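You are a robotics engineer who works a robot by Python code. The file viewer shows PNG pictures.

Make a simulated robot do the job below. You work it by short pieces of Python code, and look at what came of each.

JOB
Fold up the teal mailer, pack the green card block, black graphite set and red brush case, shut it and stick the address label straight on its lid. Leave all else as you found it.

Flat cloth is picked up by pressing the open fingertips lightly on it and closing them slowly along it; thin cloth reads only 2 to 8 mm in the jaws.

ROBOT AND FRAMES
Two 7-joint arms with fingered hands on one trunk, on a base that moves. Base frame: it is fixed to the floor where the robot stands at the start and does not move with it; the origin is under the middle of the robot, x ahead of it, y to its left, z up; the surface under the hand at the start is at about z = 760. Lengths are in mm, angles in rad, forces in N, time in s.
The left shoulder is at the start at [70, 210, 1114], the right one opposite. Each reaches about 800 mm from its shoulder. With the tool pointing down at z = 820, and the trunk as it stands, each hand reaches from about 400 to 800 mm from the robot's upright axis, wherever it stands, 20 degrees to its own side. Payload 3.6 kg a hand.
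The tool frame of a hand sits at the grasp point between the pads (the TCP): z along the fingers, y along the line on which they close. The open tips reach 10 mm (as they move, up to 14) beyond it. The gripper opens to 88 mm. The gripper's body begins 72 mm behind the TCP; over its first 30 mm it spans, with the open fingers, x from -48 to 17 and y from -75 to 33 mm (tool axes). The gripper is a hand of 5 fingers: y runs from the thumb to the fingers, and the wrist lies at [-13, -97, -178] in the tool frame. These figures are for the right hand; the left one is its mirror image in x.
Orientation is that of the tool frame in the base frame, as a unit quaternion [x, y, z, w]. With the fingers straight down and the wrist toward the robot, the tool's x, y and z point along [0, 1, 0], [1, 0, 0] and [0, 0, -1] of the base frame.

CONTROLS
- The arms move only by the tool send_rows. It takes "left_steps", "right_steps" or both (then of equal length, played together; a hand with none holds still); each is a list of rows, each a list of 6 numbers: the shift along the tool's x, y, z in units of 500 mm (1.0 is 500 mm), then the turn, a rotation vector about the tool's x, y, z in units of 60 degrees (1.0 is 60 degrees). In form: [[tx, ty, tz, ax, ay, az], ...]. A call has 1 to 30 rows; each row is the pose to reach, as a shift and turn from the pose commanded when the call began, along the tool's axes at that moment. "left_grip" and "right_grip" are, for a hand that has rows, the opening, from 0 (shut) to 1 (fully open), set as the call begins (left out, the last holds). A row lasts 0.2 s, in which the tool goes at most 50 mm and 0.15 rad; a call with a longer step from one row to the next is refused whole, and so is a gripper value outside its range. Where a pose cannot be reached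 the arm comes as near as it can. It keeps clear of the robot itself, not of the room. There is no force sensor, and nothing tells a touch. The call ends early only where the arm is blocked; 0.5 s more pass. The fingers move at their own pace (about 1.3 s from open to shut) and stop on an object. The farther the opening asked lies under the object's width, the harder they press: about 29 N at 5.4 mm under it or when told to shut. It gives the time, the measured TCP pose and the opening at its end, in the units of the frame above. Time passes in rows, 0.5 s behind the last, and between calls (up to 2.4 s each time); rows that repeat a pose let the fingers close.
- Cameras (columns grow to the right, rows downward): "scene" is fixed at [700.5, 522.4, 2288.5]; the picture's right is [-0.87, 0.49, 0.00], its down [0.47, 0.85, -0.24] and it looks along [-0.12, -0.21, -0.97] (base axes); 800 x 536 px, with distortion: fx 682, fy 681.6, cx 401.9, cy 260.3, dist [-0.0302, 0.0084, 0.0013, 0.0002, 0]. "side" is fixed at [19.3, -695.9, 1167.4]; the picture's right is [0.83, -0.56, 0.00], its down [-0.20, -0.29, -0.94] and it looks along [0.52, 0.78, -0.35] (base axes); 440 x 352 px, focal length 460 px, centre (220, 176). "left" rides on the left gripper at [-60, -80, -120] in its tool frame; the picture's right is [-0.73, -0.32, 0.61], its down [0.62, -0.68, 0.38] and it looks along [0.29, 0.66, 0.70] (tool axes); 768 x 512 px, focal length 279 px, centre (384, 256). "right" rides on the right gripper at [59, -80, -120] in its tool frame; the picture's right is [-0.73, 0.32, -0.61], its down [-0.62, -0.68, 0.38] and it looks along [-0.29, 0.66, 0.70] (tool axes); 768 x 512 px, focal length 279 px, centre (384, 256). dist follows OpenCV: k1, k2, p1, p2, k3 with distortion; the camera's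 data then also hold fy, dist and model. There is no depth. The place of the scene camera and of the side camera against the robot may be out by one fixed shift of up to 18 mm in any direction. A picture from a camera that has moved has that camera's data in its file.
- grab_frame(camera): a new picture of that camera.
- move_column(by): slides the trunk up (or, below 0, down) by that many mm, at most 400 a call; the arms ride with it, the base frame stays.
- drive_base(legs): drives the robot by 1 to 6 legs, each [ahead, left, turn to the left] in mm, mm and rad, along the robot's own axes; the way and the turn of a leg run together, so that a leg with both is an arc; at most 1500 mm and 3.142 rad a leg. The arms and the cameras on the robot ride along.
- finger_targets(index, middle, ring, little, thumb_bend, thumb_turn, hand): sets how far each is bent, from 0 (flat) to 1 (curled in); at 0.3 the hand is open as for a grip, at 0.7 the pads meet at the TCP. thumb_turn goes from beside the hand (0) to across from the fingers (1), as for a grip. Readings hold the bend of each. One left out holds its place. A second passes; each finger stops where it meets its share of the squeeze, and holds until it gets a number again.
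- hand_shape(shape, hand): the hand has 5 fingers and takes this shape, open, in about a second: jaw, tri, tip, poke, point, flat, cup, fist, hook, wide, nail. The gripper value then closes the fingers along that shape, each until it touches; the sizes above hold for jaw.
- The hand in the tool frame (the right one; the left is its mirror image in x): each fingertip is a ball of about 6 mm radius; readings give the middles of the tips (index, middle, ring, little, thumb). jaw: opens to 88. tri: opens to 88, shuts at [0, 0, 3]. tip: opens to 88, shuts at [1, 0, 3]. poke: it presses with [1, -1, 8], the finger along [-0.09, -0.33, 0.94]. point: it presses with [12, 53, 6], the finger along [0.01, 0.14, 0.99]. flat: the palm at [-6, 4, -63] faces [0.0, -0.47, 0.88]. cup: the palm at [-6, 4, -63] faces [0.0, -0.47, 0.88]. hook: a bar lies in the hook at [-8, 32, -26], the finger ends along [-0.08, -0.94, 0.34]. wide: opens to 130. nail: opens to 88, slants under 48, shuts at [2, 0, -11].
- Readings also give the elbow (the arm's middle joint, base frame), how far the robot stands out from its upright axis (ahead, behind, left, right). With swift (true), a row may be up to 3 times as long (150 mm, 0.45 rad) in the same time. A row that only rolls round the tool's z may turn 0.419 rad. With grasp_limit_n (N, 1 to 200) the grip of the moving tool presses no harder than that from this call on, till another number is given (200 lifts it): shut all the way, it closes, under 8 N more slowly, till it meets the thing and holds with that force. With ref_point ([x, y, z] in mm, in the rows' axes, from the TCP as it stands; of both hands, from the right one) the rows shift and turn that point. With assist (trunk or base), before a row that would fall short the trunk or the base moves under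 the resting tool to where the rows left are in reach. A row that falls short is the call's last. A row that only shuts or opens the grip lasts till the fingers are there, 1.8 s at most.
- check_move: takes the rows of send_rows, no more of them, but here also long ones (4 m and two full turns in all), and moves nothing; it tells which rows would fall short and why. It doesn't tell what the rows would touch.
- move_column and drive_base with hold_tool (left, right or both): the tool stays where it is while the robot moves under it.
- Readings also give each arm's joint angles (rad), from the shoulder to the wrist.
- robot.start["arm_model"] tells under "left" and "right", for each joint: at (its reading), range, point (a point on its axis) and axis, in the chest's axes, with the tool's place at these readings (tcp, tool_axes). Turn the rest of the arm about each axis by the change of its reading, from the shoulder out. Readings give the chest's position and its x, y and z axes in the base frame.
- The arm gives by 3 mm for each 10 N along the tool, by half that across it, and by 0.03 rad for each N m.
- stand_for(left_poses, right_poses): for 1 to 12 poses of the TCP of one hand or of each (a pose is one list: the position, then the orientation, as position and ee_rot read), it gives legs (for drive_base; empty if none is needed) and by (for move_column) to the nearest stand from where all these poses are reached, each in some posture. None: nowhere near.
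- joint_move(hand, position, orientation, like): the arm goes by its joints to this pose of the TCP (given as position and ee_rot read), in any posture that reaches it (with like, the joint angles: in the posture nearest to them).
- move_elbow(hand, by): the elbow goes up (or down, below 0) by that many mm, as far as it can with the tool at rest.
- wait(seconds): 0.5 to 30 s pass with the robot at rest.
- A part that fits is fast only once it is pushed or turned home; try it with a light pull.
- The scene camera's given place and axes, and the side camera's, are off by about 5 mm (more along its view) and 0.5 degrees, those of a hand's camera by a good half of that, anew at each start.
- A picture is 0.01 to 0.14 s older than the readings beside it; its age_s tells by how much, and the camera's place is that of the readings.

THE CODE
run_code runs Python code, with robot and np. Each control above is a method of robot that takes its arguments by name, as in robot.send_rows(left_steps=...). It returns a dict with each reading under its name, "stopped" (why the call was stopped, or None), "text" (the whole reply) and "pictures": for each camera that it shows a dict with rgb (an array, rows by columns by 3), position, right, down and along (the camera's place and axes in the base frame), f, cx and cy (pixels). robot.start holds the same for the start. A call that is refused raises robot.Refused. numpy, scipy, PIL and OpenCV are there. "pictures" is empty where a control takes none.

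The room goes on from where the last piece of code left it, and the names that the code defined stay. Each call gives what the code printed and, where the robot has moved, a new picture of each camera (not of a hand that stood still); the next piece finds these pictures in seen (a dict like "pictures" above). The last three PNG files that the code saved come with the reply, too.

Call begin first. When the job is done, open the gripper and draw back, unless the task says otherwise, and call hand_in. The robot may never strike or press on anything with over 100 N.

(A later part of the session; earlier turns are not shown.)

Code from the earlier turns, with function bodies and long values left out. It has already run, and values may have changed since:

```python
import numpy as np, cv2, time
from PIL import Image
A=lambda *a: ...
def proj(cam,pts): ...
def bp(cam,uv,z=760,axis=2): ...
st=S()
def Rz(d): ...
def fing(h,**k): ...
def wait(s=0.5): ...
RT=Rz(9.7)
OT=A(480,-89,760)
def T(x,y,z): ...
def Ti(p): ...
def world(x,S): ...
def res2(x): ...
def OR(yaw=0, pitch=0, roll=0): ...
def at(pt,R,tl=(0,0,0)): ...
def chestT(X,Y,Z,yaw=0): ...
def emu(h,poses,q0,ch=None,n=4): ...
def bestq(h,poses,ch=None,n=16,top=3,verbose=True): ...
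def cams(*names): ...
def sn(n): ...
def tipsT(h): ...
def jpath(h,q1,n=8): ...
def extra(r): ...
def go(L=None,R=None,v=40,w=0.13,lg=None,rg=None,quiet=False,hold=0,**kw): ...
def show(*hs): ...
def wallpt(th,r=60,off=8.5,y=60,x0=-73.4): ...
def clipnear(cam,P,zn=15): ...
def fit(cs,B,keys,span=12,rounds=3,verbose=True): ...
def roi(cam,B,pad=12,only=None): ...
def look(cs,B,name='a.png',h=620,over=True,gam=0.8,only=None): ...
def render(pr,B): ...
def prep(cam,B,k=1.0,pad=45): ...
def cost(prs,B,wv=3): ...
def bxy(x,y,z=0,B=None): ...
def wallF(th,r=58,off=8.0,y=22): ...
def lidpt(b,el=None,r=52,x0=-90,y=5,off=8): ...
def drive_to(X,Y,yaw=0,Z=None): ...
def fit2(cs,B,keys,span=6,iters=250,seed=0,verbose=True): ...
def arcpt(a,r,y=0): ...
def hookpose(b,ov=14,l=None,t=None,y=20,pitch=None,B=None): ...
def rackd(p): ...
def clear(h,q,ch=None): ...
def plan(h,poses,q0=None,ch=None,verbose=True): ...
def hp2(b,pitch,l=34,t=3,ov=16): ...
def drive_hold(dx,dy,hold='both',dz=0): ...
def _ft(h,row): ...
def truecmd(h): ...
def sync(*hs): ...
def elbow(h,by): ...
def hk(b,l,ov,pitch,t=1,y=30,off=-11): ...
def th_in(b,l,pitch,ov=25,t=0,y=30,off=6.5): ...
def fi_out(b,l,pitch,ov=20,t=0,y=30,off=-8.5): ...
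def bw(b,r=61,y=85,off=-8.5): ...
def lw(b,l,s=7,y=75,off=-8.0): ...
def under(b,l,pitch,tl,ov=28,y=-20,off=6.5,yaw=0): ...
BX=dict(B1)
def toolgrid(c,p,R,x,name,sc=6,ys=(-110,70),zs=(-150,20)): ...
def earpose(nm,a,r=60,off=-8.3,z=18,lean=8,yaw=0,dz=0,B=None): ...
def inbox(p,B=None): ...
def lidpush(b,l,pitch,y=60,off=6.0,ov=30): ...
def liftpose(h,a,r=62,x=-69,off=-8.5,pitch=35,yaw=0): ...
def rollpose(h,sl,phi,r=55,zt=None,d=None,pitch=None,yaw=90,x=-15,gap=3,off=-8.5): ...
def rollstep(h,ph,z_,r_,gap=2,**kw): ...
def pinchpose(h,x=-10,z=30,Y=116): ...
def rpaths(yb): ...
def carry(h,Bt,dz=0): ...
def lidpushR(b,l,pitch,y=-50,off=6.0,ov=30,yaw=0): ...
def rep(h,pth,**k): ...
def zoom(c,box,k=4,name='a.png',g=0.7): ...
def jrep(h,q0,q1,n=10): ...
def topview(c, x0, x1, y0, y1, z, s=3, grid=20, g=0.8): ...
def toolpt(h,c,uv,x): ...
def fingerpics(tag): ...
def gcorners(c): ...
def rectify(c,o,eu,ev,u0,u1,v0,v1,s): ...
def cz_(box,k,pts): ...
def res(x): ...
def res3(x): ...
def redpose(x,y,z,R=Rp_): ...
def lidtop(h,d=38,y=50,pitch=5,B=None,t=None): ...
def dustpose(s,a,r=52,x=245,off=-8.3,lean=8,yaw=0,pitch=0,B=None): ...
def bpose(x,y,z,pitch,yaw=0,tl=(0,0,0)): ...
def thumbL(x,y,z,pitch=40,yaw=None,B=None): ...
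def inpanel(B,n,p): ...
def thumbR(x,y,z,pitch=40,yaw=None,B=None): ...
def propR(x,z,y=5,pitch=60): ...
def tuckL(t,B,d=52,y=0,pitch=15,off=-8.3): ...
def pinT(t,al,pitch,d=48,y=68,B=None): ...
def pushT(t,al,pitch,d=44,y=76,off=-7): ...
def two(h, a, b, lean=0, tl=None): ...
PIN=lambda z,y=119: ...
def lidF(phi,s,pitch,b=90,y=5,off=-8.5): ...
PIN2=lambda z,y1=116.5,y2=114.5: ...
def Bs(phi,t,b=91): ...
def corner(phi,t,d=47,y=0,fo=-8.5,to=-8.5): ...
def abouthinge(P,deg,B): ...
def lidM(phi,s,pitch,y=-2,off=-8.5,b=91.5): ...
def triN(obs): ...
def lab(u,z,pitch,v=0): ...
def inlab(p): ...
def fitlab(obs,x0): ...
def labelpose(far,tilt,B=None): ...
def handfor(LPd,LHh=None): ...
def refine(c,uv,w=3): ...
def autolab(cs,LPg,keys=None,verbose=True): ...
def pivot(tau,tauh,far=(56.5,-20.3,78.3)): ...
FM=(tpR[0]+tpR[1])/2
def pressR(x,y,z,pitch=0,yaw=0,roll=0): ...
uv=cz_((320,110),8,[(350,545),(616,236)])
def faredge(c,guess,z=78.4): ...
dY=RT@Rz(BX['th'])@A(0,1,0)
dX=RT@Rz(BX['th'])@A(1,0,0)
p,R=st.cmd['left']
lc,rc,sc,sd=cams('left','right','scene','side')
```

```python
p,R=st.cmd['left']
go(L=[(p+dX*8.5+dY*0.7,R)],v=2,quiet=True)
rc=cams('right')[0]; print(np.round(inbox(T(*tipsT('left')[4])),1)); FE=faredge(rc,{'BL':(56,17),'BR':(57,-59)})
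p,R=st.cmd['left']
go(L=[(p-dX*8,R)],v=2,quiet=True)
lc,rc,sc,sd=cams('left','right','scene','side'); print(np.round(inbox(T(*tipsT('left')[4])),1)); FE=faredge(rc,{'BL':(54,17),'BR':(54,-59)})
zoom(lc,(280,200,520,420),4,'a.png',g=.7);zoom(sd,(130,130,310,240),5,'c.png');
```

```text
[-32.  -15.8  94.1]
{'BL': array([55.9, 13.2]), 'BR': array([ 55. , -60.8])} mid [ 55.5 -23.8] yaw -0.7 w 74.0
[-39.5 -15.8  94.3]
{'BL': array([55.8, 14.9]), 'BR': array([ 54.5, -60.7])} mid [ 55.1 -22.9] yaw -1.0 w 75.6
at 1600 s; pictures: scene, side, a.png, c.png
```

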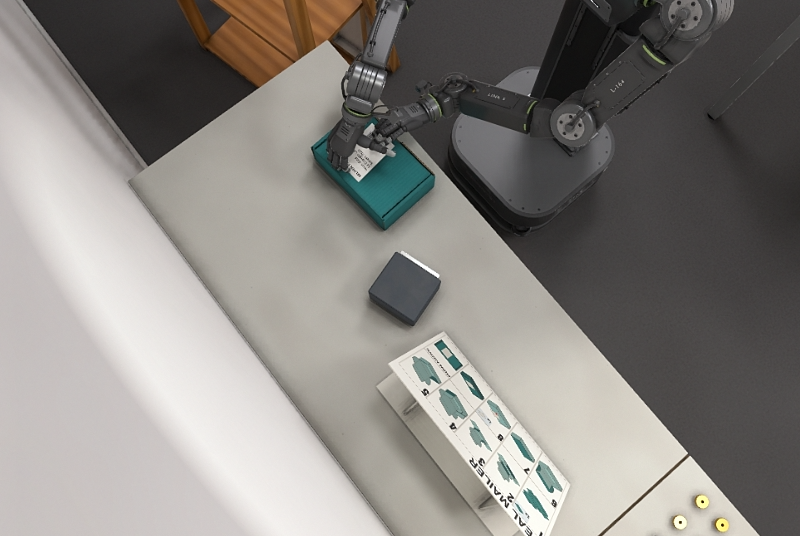

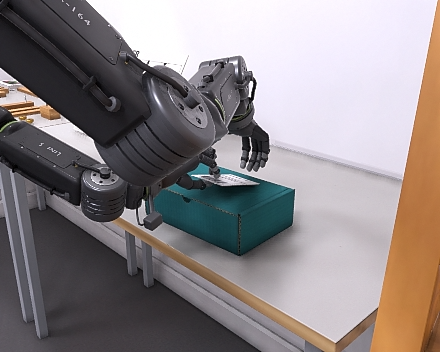

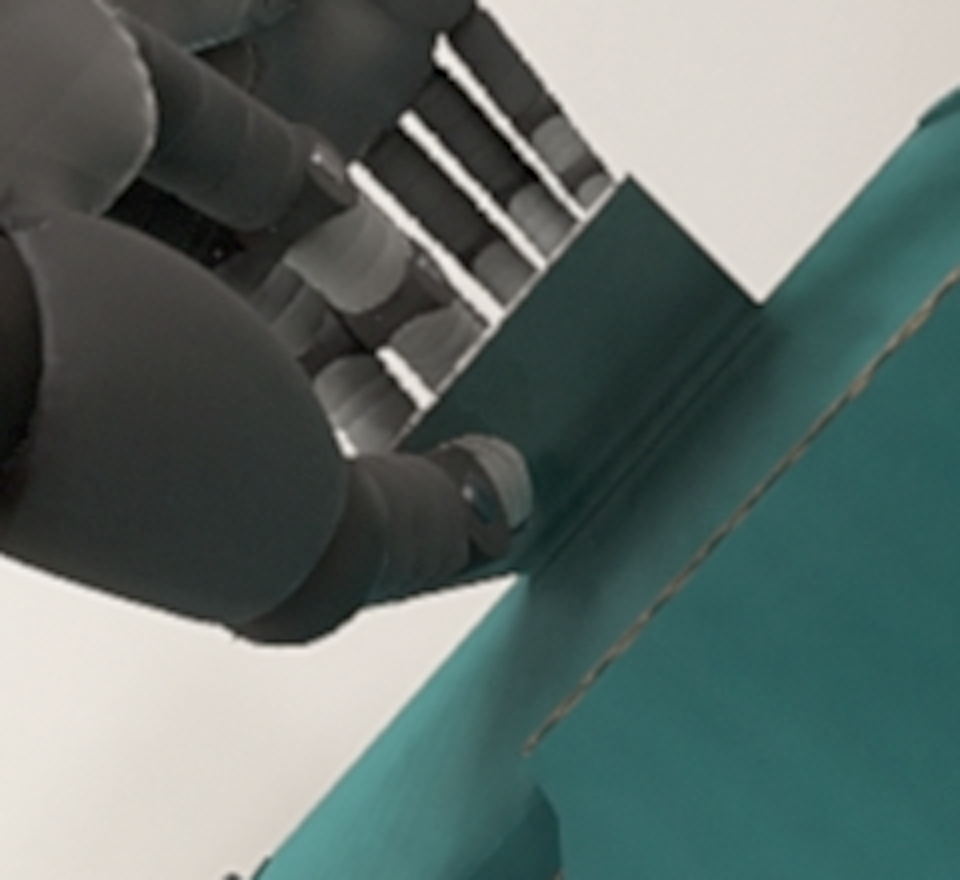

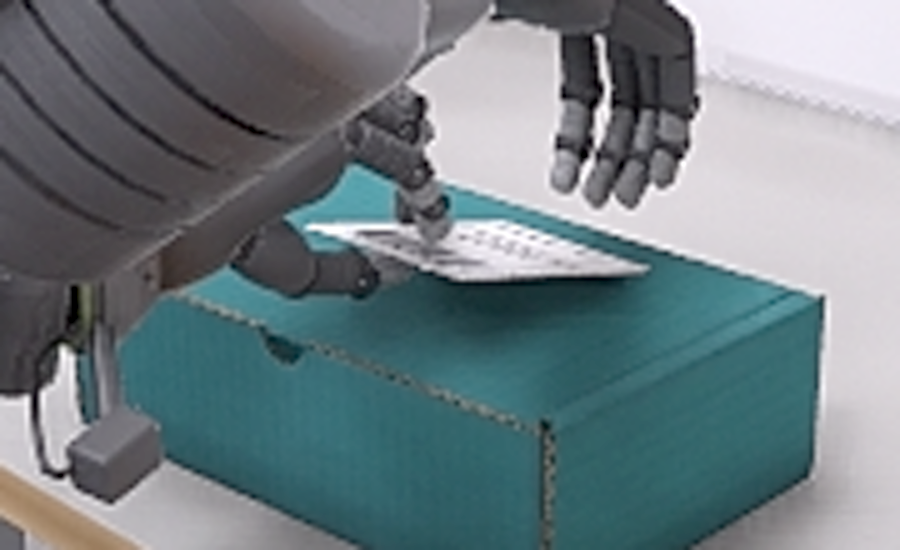

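```python
go(R=[pressR(62,-35,150,0,6,5),bpose(45,-75,205,5)],v=15,quiet=True)
rc,sc=cams('right','scene')
def boxview(c,z=78.4,x0=-90,x1=90,y0=-130,y1=130,s=4):
    X,Y=np.meshgrid(np.arange(x1,x0,-1/s),np.arange(y1,y0,-1/s),indexing='ij'); Rb=Rz(BX['th'])
    Pw=OT+(np.stack([X,Y,0*X],-1)@Rb.T+A(BX['x'],BX['y'],z))@RT.T
    uv=proj(c,Pw.reshape(-1,3)).reshape(*X.shape,2).astype(np.float32); im=cv2.remap(c['rgb'],uv[...,0],uv[...,1],cv2.INTER_CUBIC).copy()
    for x in (57.2,-57.2,76,-76): 
        for y in np.arange(y0,y1,3): cv2.circle(im,(int((y1-y)*s),int((x1-x)*s)),0,(255,0,255),-1)
    for y in (18.5,-58,110.5,-110.5):
        for x in np.arange(x0,x1,3): cv2.circle(im,(int((y1-y)*s),int((x1-x)*s)),0,(255,0,255),-1)
    return im
Image.fromarray(boxview(rc)).save('a.png'); Image.fromarray(boxview(sc)).save('b.png')
FE=faredge(rc,{'BL':(56,17),'BR':(55,-59)})
```

```text
{'BL': array([57.2, 16.7]), 'BR': array([ 55.5, -59. ])} mid [ 56.3 -21.2] yaw -1.3 w 75.8
at 1602 s; pictures: scene, right, side, a.png, b.png
```

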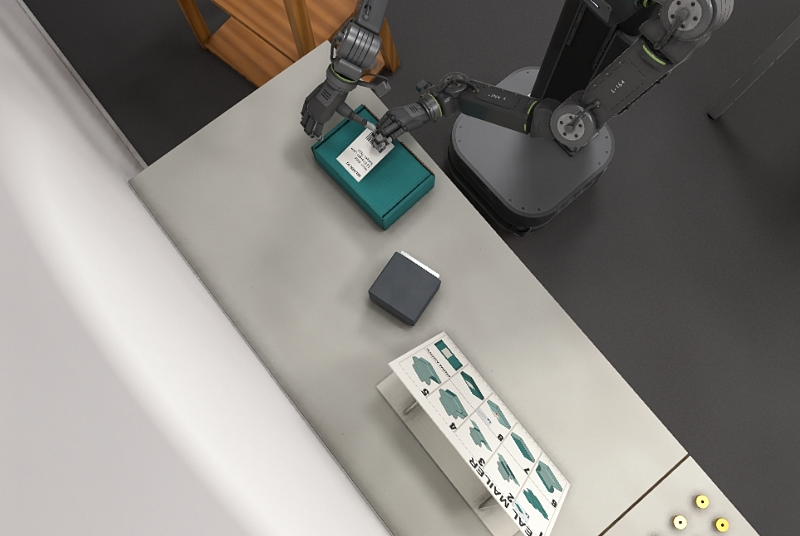

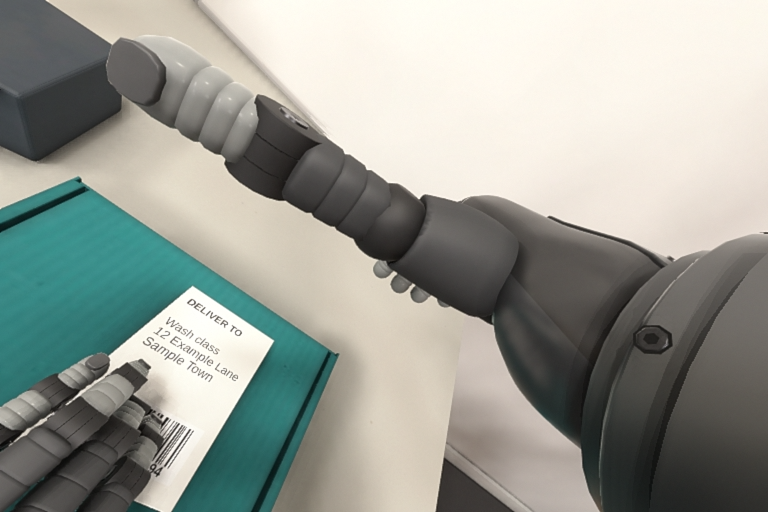

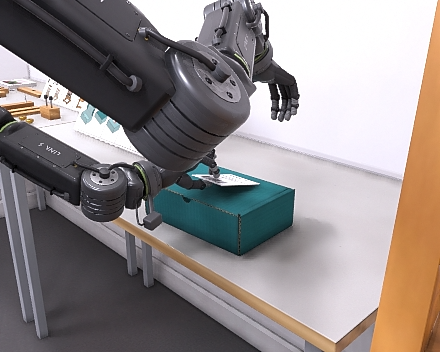

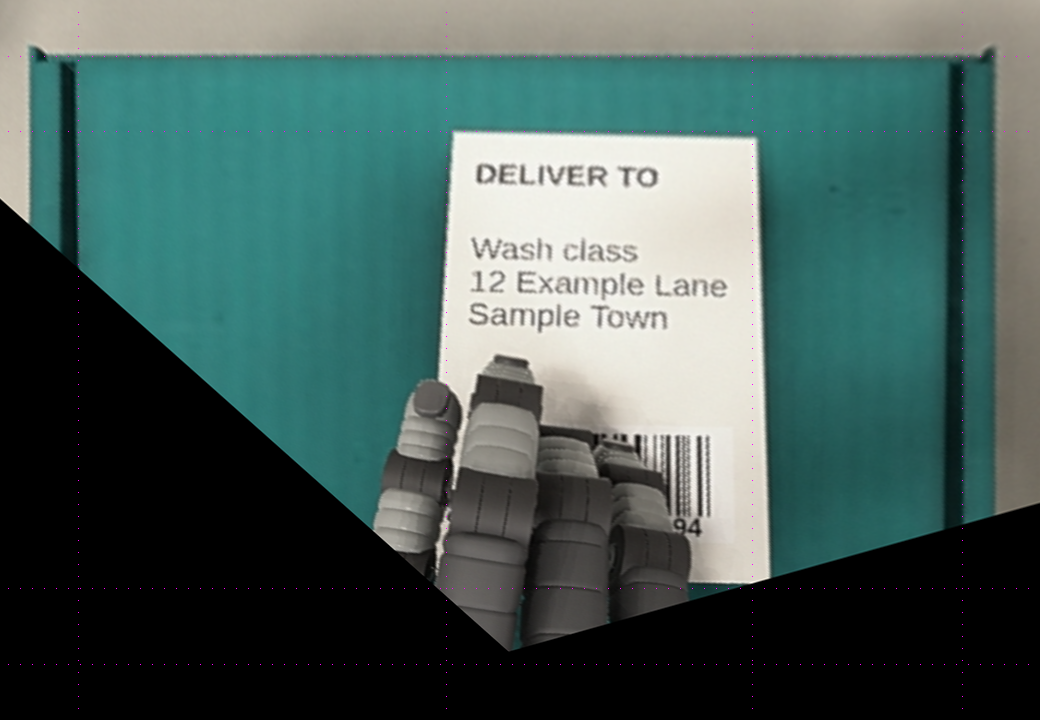

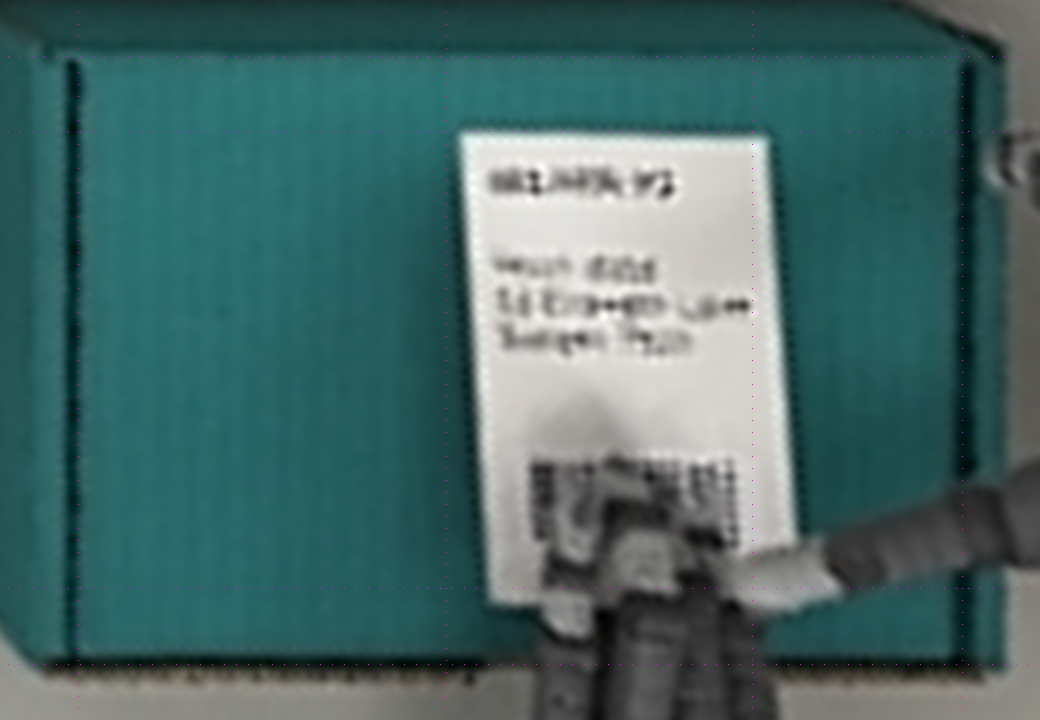

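```python
lc,rc,sc,sd=cams('left','right','scene','side')
Image.fromarray(boxview(rc)).save('a.png')
zoom(sd,(130,130,310,240),5,'b.png')
Image.fromarray(lc['rgb']).save('c.png')
faredge(rc,{'BL':(56,17),'BR':(56,-60)})
print([np.round(inbox(T(*t)),1) for t in tipsT('left')])
```

```text
{'BL': array([57.3, 16.7]), 'BR': array([ 55.5, -59.1])} mid [ 56.4 -21.2] yaw -1.3 w 75.8
[array([-29.9, -23.4, 107.5]), array([-28.2,  -9.7, 109.8]), array([-16.2,  -2. , 134.3]), array([-21.3,  10.5, 144.1]), array([-39.8, -15.4,  94.5])]
at 1602 s; pictures: a.png, b.png, c.png
```

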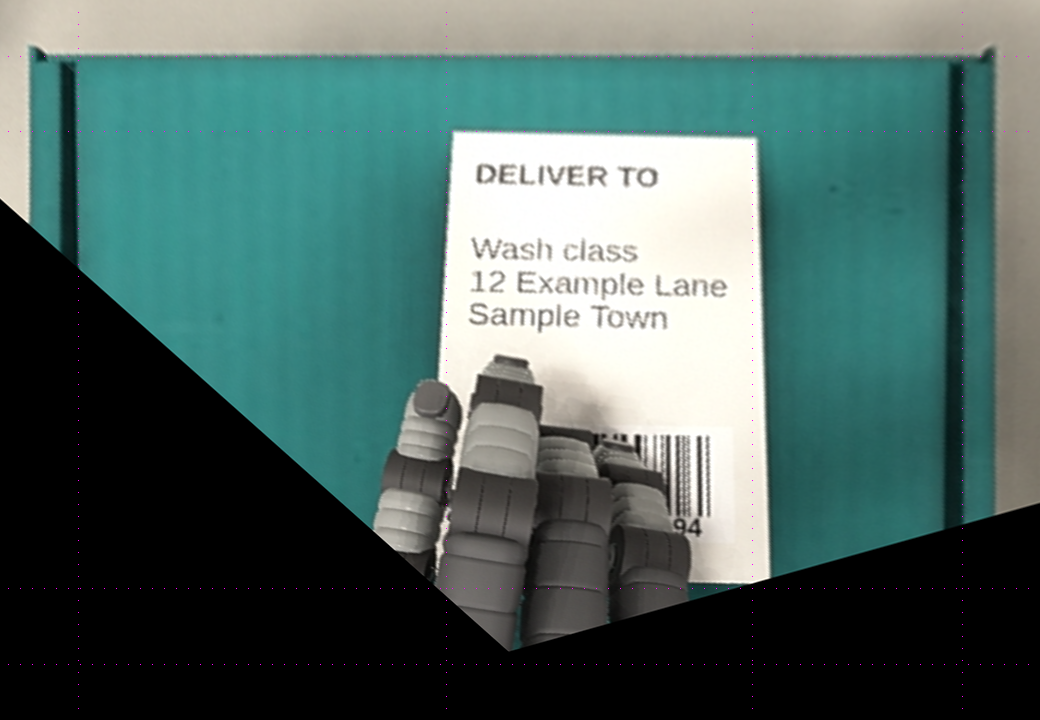

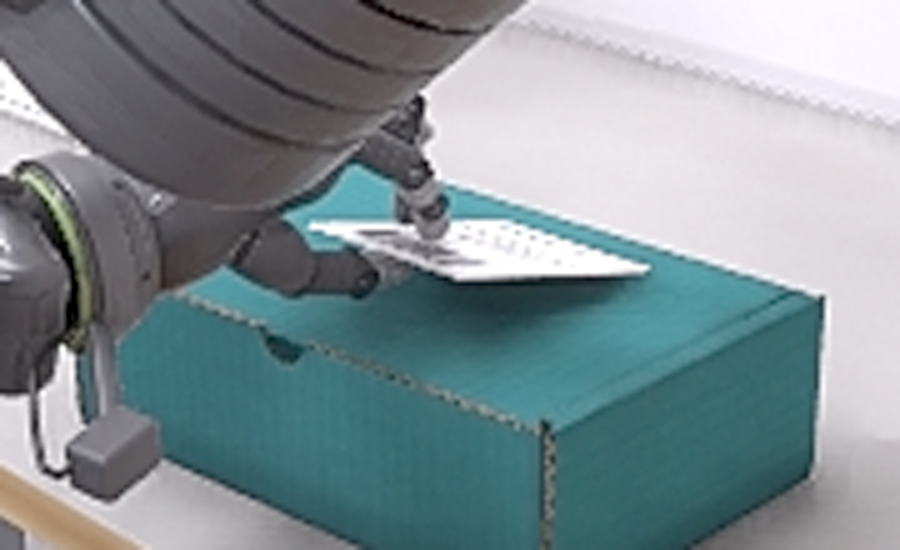

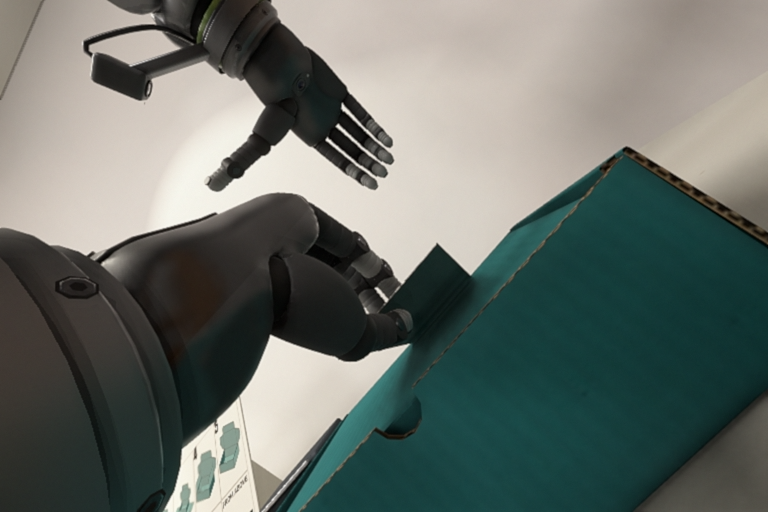

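```python
p,R=st.cmd['left']
go(L=(p-dY*2,R),v=2)
rc=cams('right')[0]
faredge(rc,{'BL':(56,17),'BR':(56,-60)})
Image.fromarray(boxview(rc)).save('a.png')
print([np.round(inbox(T(*t)),1) for t in tipsT('left')])
```

```text
left T [-19.7  41.2 101.6] err [ 1.3 -0.5 -1.6] rot [0.1 0.2 0. ] w 4.1 q [ 0.53 -0.01 -1.43  1.1  -1.23 -1.15  1.76] elb [-336.  314.  243.]
{'BL': array([56.1, 16.6]), 'BR': array([ 56.3, -59.2])} mid [ 56.2 -21.3] yaw 0.1 w 75.8
[array([-30.6, -27.2, 106.5]), array([-28.9, -13.4, 108.8]), array([-16.9,  -5.7, 133.3]), array([-22. ,   6.8, 143.1]), array([-40.5, -19.1,  93.5])]
at 1603 s; pictures: scene, side, a.png
```

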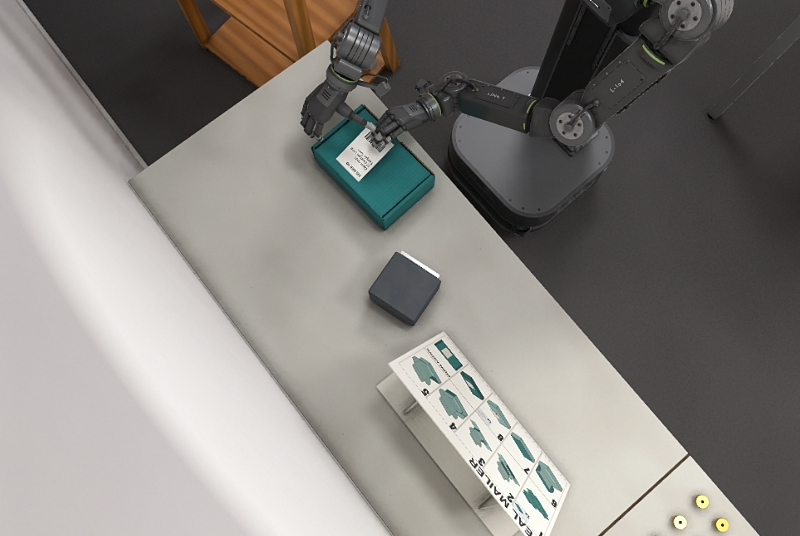

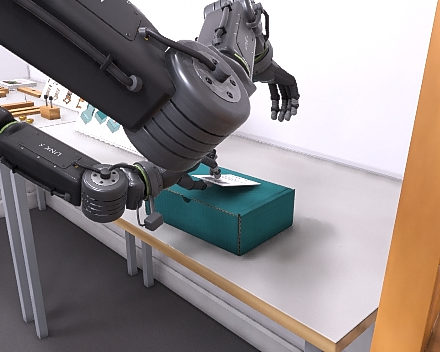

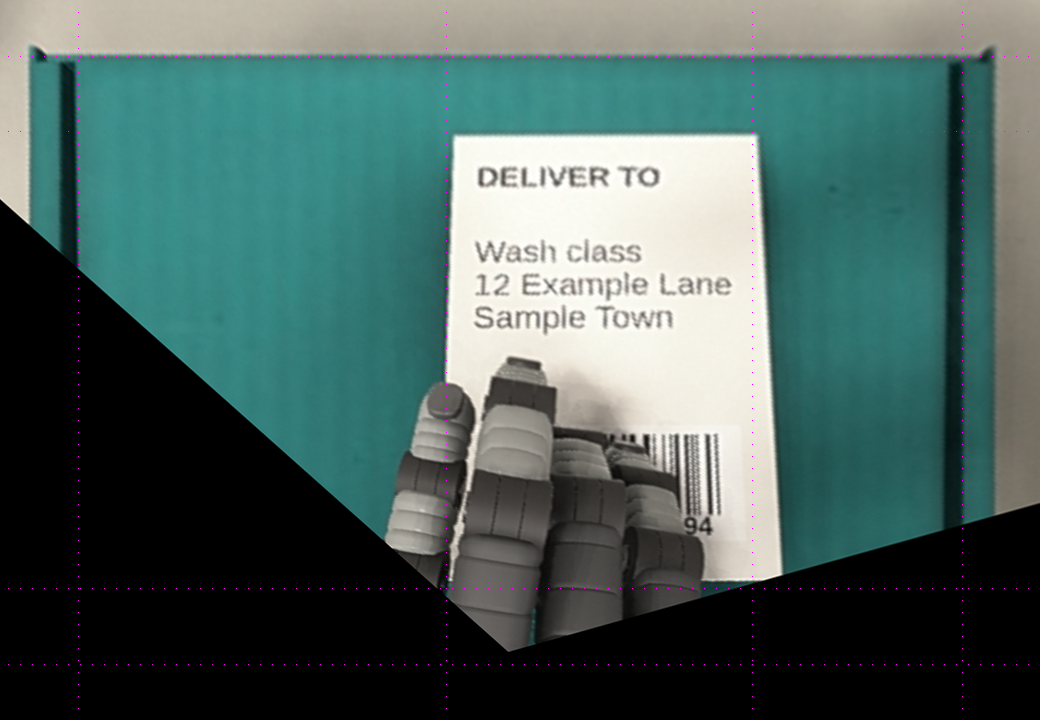

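```python
sc=seen['scene']
im=zoom(sc,(400,320,500,400),9,None,1.0)
Image.fromarray(np.ascontiguousarray(np.rot90(im,2))).save('a.png')
import glob,os
print(sorted(glob.glob('*.png'),key=os.path.getmtime)[-30:])
```

```text
['b.png', 'c.png', 'a.png']
at 1603 s; pictures: a.png
```

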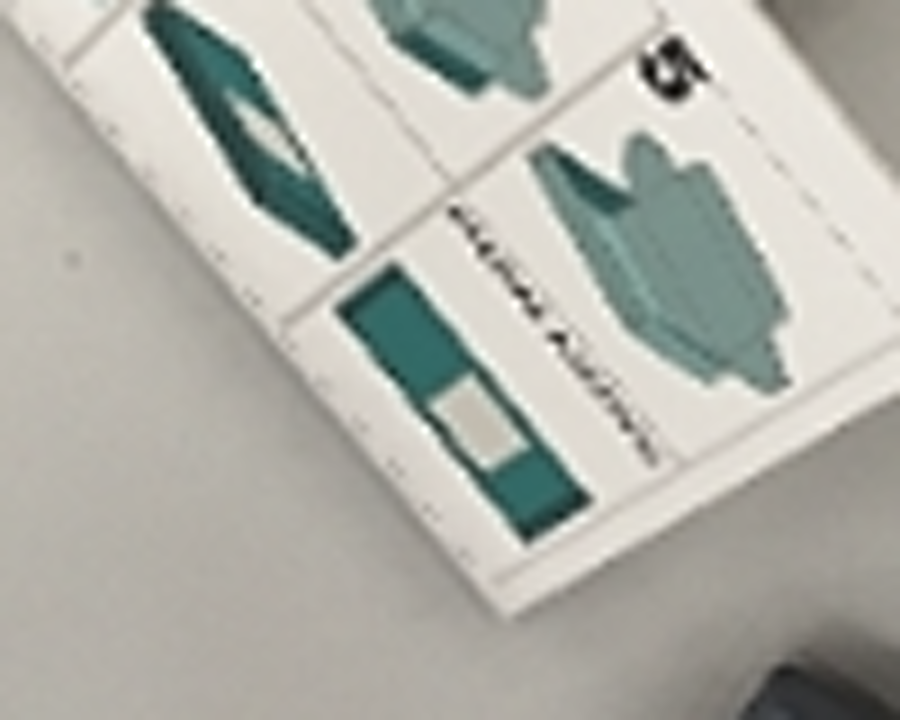

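```python
p,R=st.cmd['left']
up=np.array([0,0,1.])
go(L=(p-dX*9-up*2,R),v=2)
rc,sd=cams('right','side')
faredge(rc,{'BL':(56,17),'BR':(56,-60)})
Image.fromarray(boxview(rc)).save('a.png')
zoom(sd,(130,130,310,240),5,'b.png')
print([np.round(inbox(T(*t)),1) for t in tipsT('left')])
```

```text
left T [-29.6  40.9 100.3] err [ 0.4 -0.2 -0.9] rot [0.1 0.2 0.1] w 4.1 q [ 0.51 -0.01 -1.44  1.12 -1.24 -1.16  1.75] elb [-338.  314.  240.]
{'BL': array([55.3, 16.5]), 'BR': array([ 56. , -59.3])} mid [ 55.7 -21.4] yaw 0.5 w 75.8
[array([-40.5, -26.8, 105.2]), array([-38.8, -13.1, 107.5]), array([-26.9,  -5.3, 132. ]), array([-32. ,   7.2, 141.8]), array([-50.4, -18.8,  92.2])]
at 1604 s; pictures: scene, left, side, a.png, b.png
```

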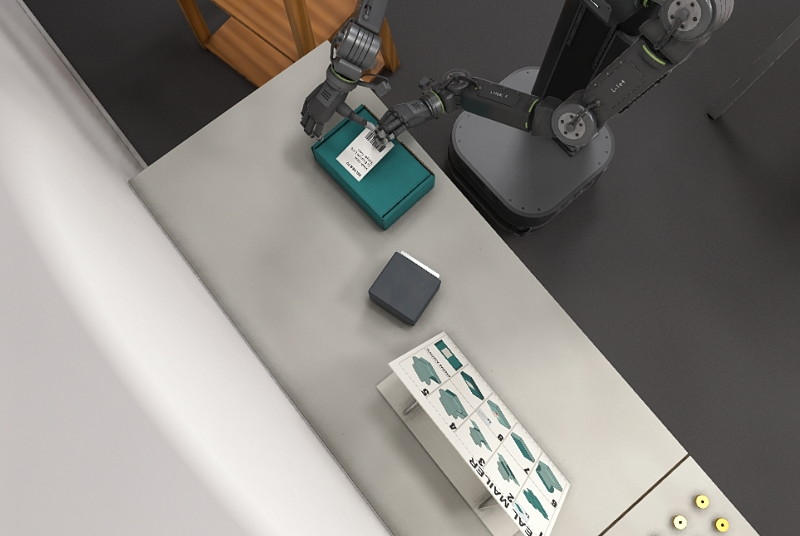

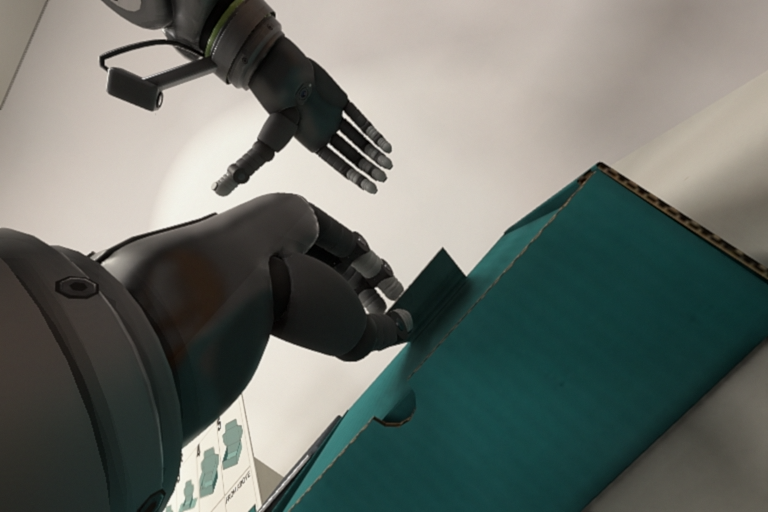

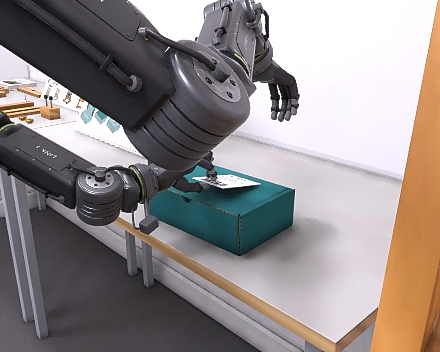

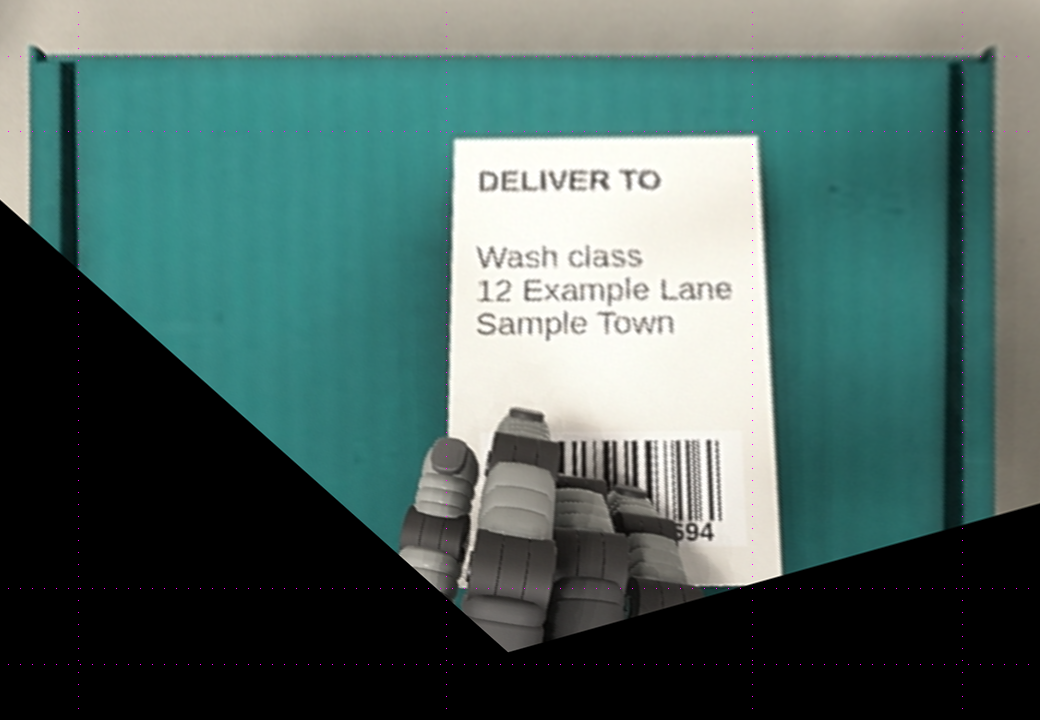

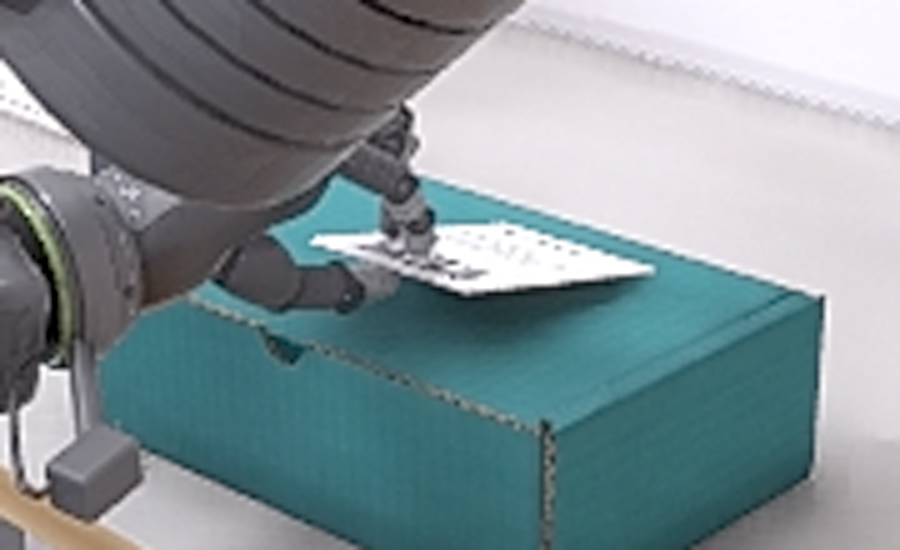

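```python
p,R=st.cmd['left']
go(L=(p-dX*8-up*1,R),v=2)
rc,sd=cams('right','side')
faredge(rc,{'BL':(56,17),'BR':(56,-60)})
Image.fromarray(boxview(rc)).save('a.png')
zoom(sd,(130,130,310,240),5,'b.png')
print([np.round(inbox(T(*t)),1) for t in tipsT('left')])
```

```text
left T [-37.8  39.9  98.3] err [ 0.2 -0.6 -1.9] rot [0.1 0.2 0.1] w 4.1 q [ 0.5  -0.   -1.44  1.14 -1.25 -1.18  1.75] elb [-344.  316.  233.]
{'BL': array([54.2, 16.5]), 'BR': array([ 54.7, -57.5])} mid [ 54.4 -20.5] yaw 0.4 w 74.0
[array([-48.7, -27.2, 103.2]), array([-47. , -13.5, 105.5]), array([-35.1,  -5.7, 130. ]), array([-40.2,   6.8, 139.8]), array([-58.6, -19.2,  90.2])]
at 1605 s; pictures: scene, left, side, a.png, b.png
```

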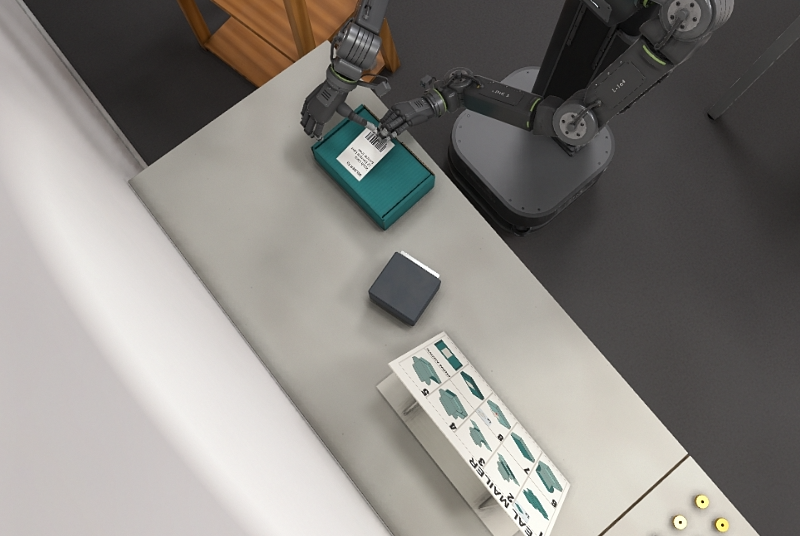

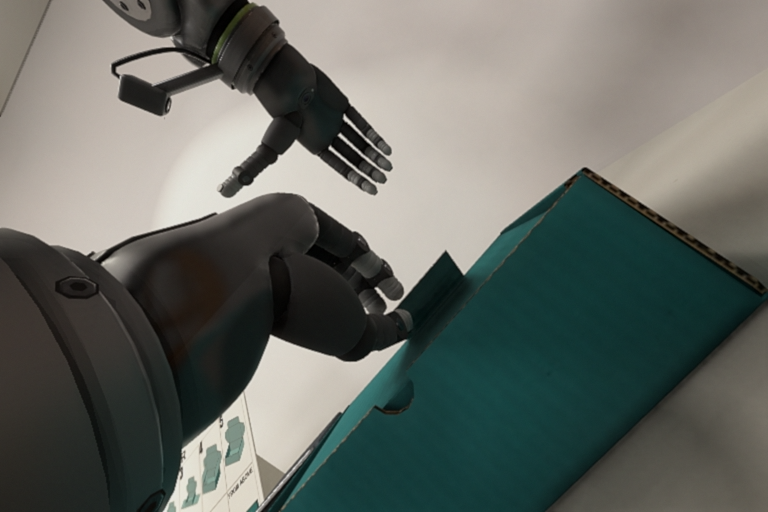

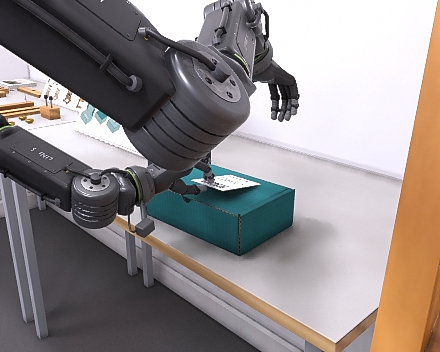

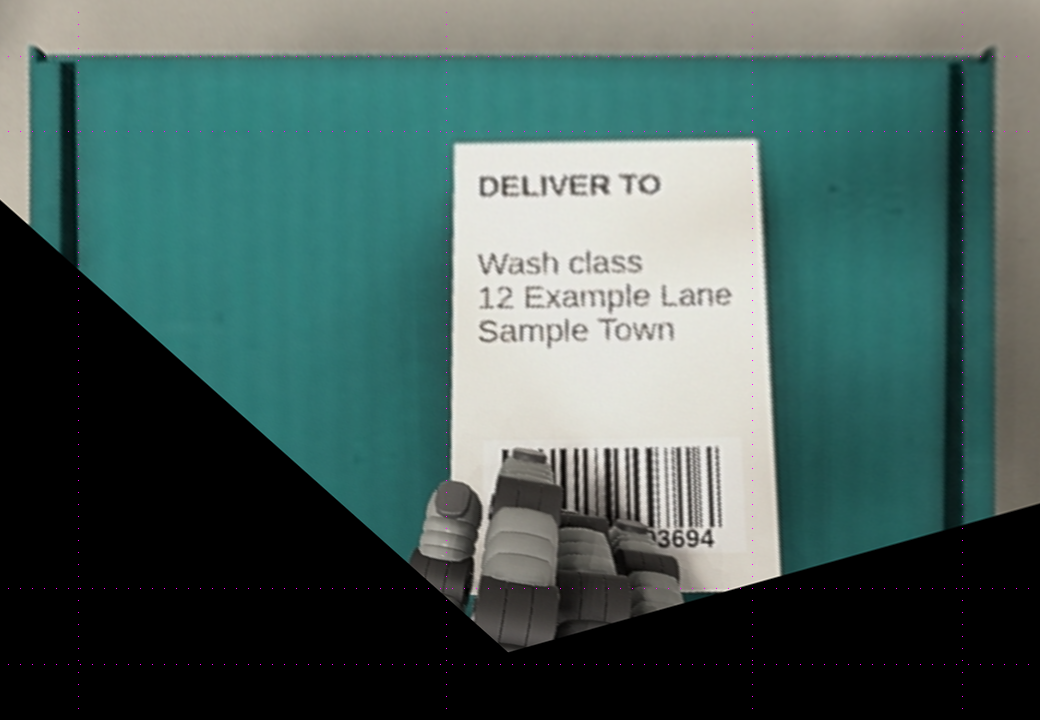

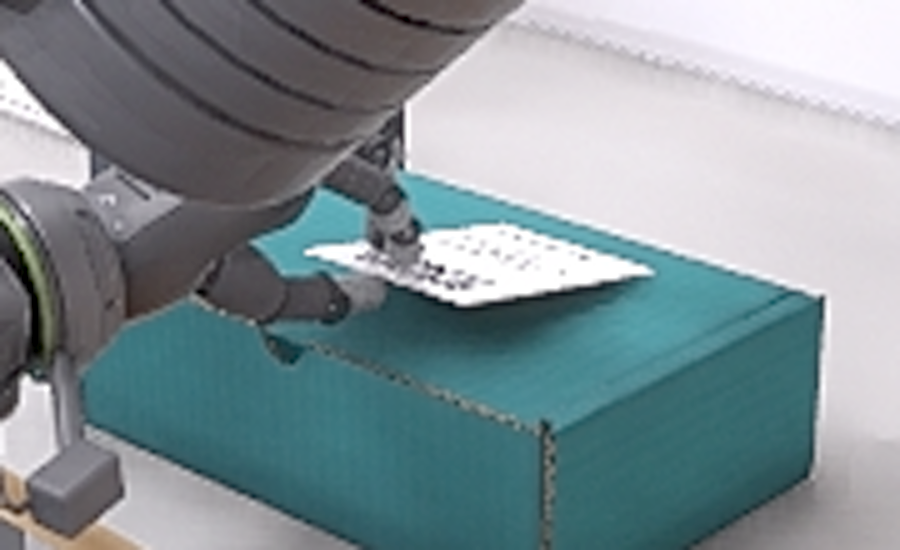

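```python
p,R=st.cmd['left']
go(L=(p-dX*12,R),v=1.5)
rc,sd=cams('right','side')
faredge(rc,{'BL':(56,17),'BR':(56,-60)})
Image.fromarray(boxview(rc)).save('a.png')
zoom(sd,(130,130,310,240),5,'b.png')
print([np.round(inbox(T(*t)),1) for t in tipsT('left')])
```

```text
left T [-49.6  40.6  99.7] err [ 0.4  0.9 -0.5] rot [0.1 0.2 0.1] w 4.1 q [ 0.47  0.01 -1.45  1.18 -1.26 -1.19  1.72] elb [-350.  320.  234.]
{'BL': array([60.1, 15.9]), 'BR': array([ 58.3, -59.8])} mid [ 59.2 -22. ] yaw -1.4 w 75.7
[array([-60.4, -25.7, 104.6]), array([-58.7, -12. , 106.9]), array([-46.8,  -4.2, 131.4]), array([-51.9,   8.3, 141.2]), array([-70.3, -17.7,  91.6])]
at 1607 s; pictures: scene, left, side, a.png, b.png
```

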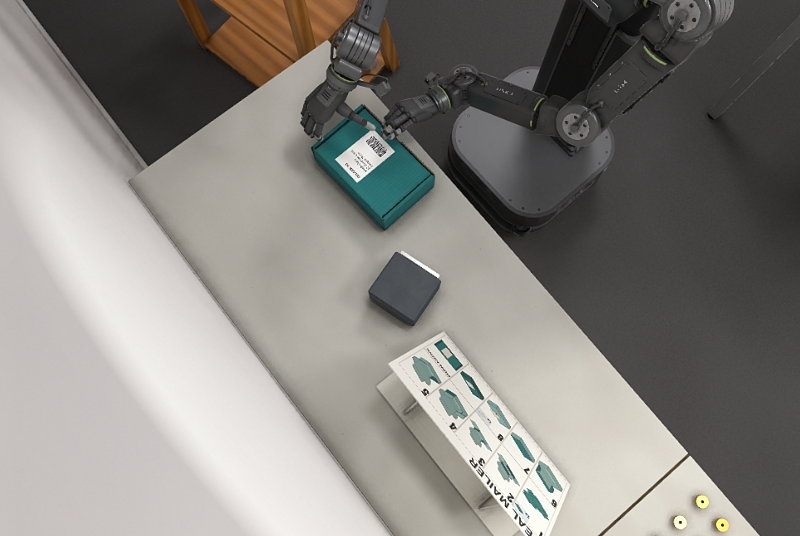

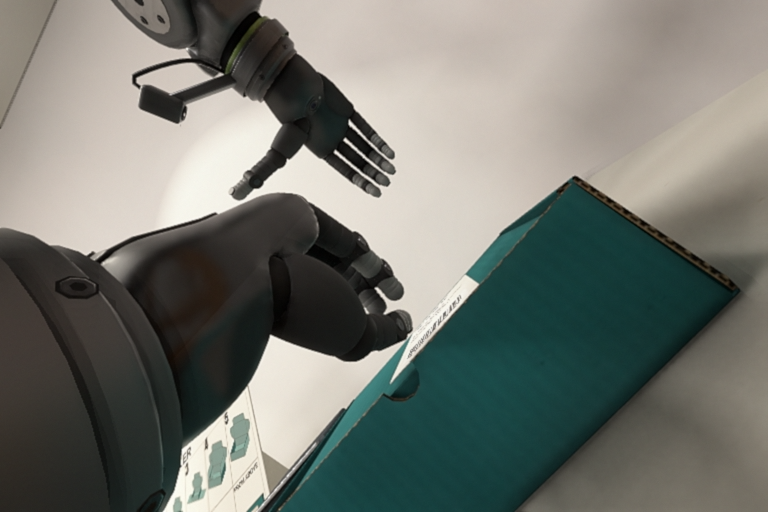

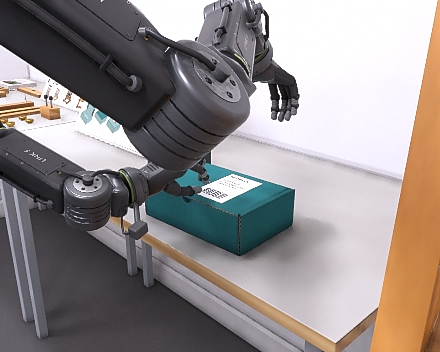

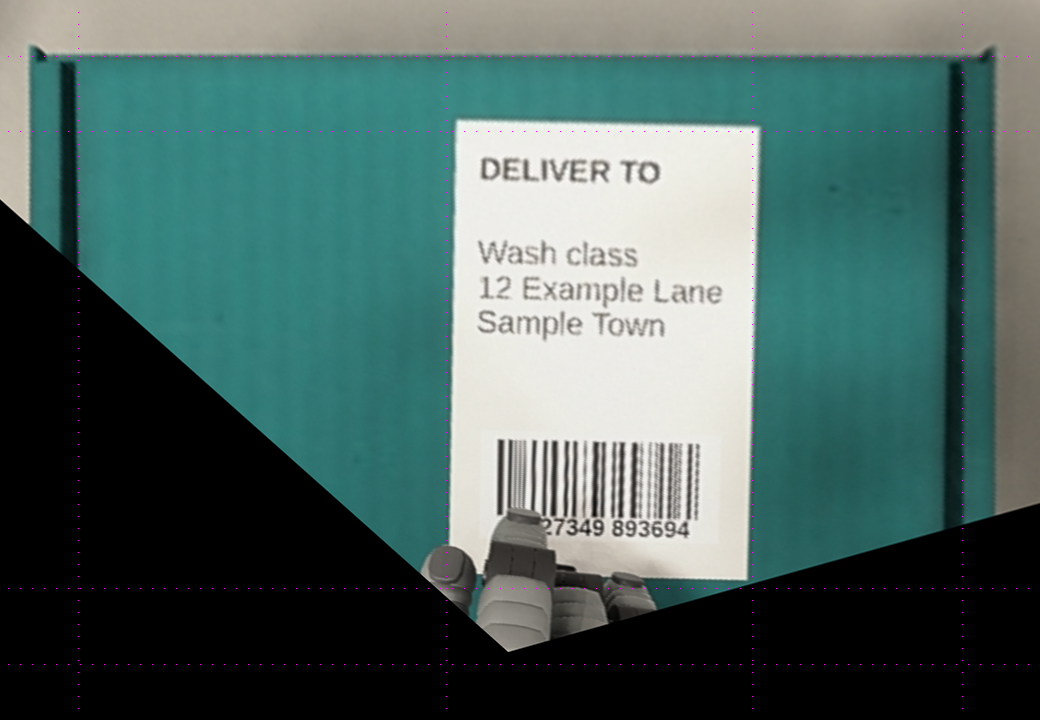

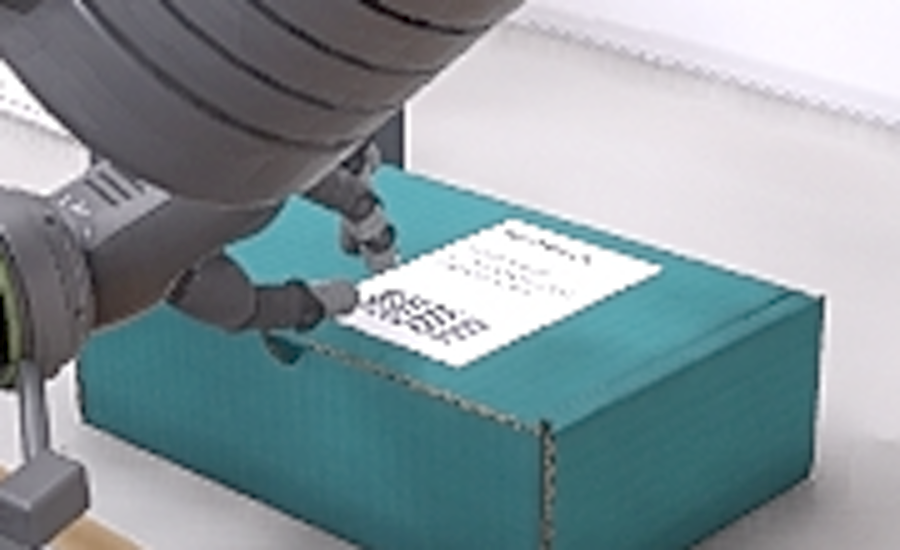

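```python
p,R=st.cmd['left']
pth=[(p-dX*20+up*12,R),(p-dX*50+up*45+dY*60,R)]
o=rep('left',pth)
go(L=pth,v=15)
rc,sc=cams('right','scene')
Image.fromarray(boxview(rc)).save('a.png')
print(np.round([inbox(T(*t)) for t in tipsT('right')],1))
print(FM)
for y in (-21,):
  for x in (40,2,-35):
    print(x,y); o=rep('right',[pressR(x,y,130,0,6,6),pressR(x,y,80,0,6,6)])
```

```text
left err 0.0/0.0 margins [1.55 0.45 1.11 0.84 1.61 0.13 1.34] rack 999 end q [ 0.4   0.28 -1.45  1.67 -1.23 -1.28  1.52] elb [-373.  400.  227.]
  q5 [-1.3, -1.2] q6 [-1.2, -1.3]
left T [-104.5   97.1  144. ] err [-0.6  0.9 -1.2] rot [0.1 0.4 0.1] w 4.1 q [ 0.3   0.26 -1.34  1.67 -1.3  -1.19  1.49] elb [-398.  396.  217.]
[[  74.5  -70.1  203. ]
 [  75.3  -84.4  204.4]
 [  75.6  -99.4  207.5]
 [  75.7 -111.2  217.4]
 [   0.7   14.1  277.6]]
[-1.85 27.95  3.1 ]
40 -21
right err 0.1/0.0 margins [1.74 0.77 1.78 0.95 2.42 0.21 2.39] rack 122 end q [ 0.58  0.37 -0.78  1.39  0.4  -1.    0.57] elb [-304. -167.  270.]
  rack [122, 134, 147]
  q5 [0.4, 0.4, 0.4] q6 [-1.2, -1.1, -1.0]
2 -21
right err 0.0/0.0 margins [1.64 0.84 1.78 0.82 2.46 0.18 2.35] rack 118 end q [ 0.49  0.43 -0.78  1.57  0.36 -1.05  0.65] elb [-329. -187.  260.]
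  rack [117, 126, 137]
  q5 [0.4, 0.4, 0.4] q6 [-1.2, -1.2, -1.1]
-35 -21
right err 0.0/0.0 margins [1.55 0.89 1.78 0.66 2.47 0.15 2.29] rack 112 end q [ 0.4   0.49 -0.79  1.73  0.31 -1.09  0.71] elb [-354. -204.  255.]
  rack [112, 115, 119, 130]
  q5 [0.4, 0.4, 0.4, 0.3] q6 [-1.3, -1.3, -1.2, -1.1]
at 1609 s; pictures: scene, left, side, a.png
```

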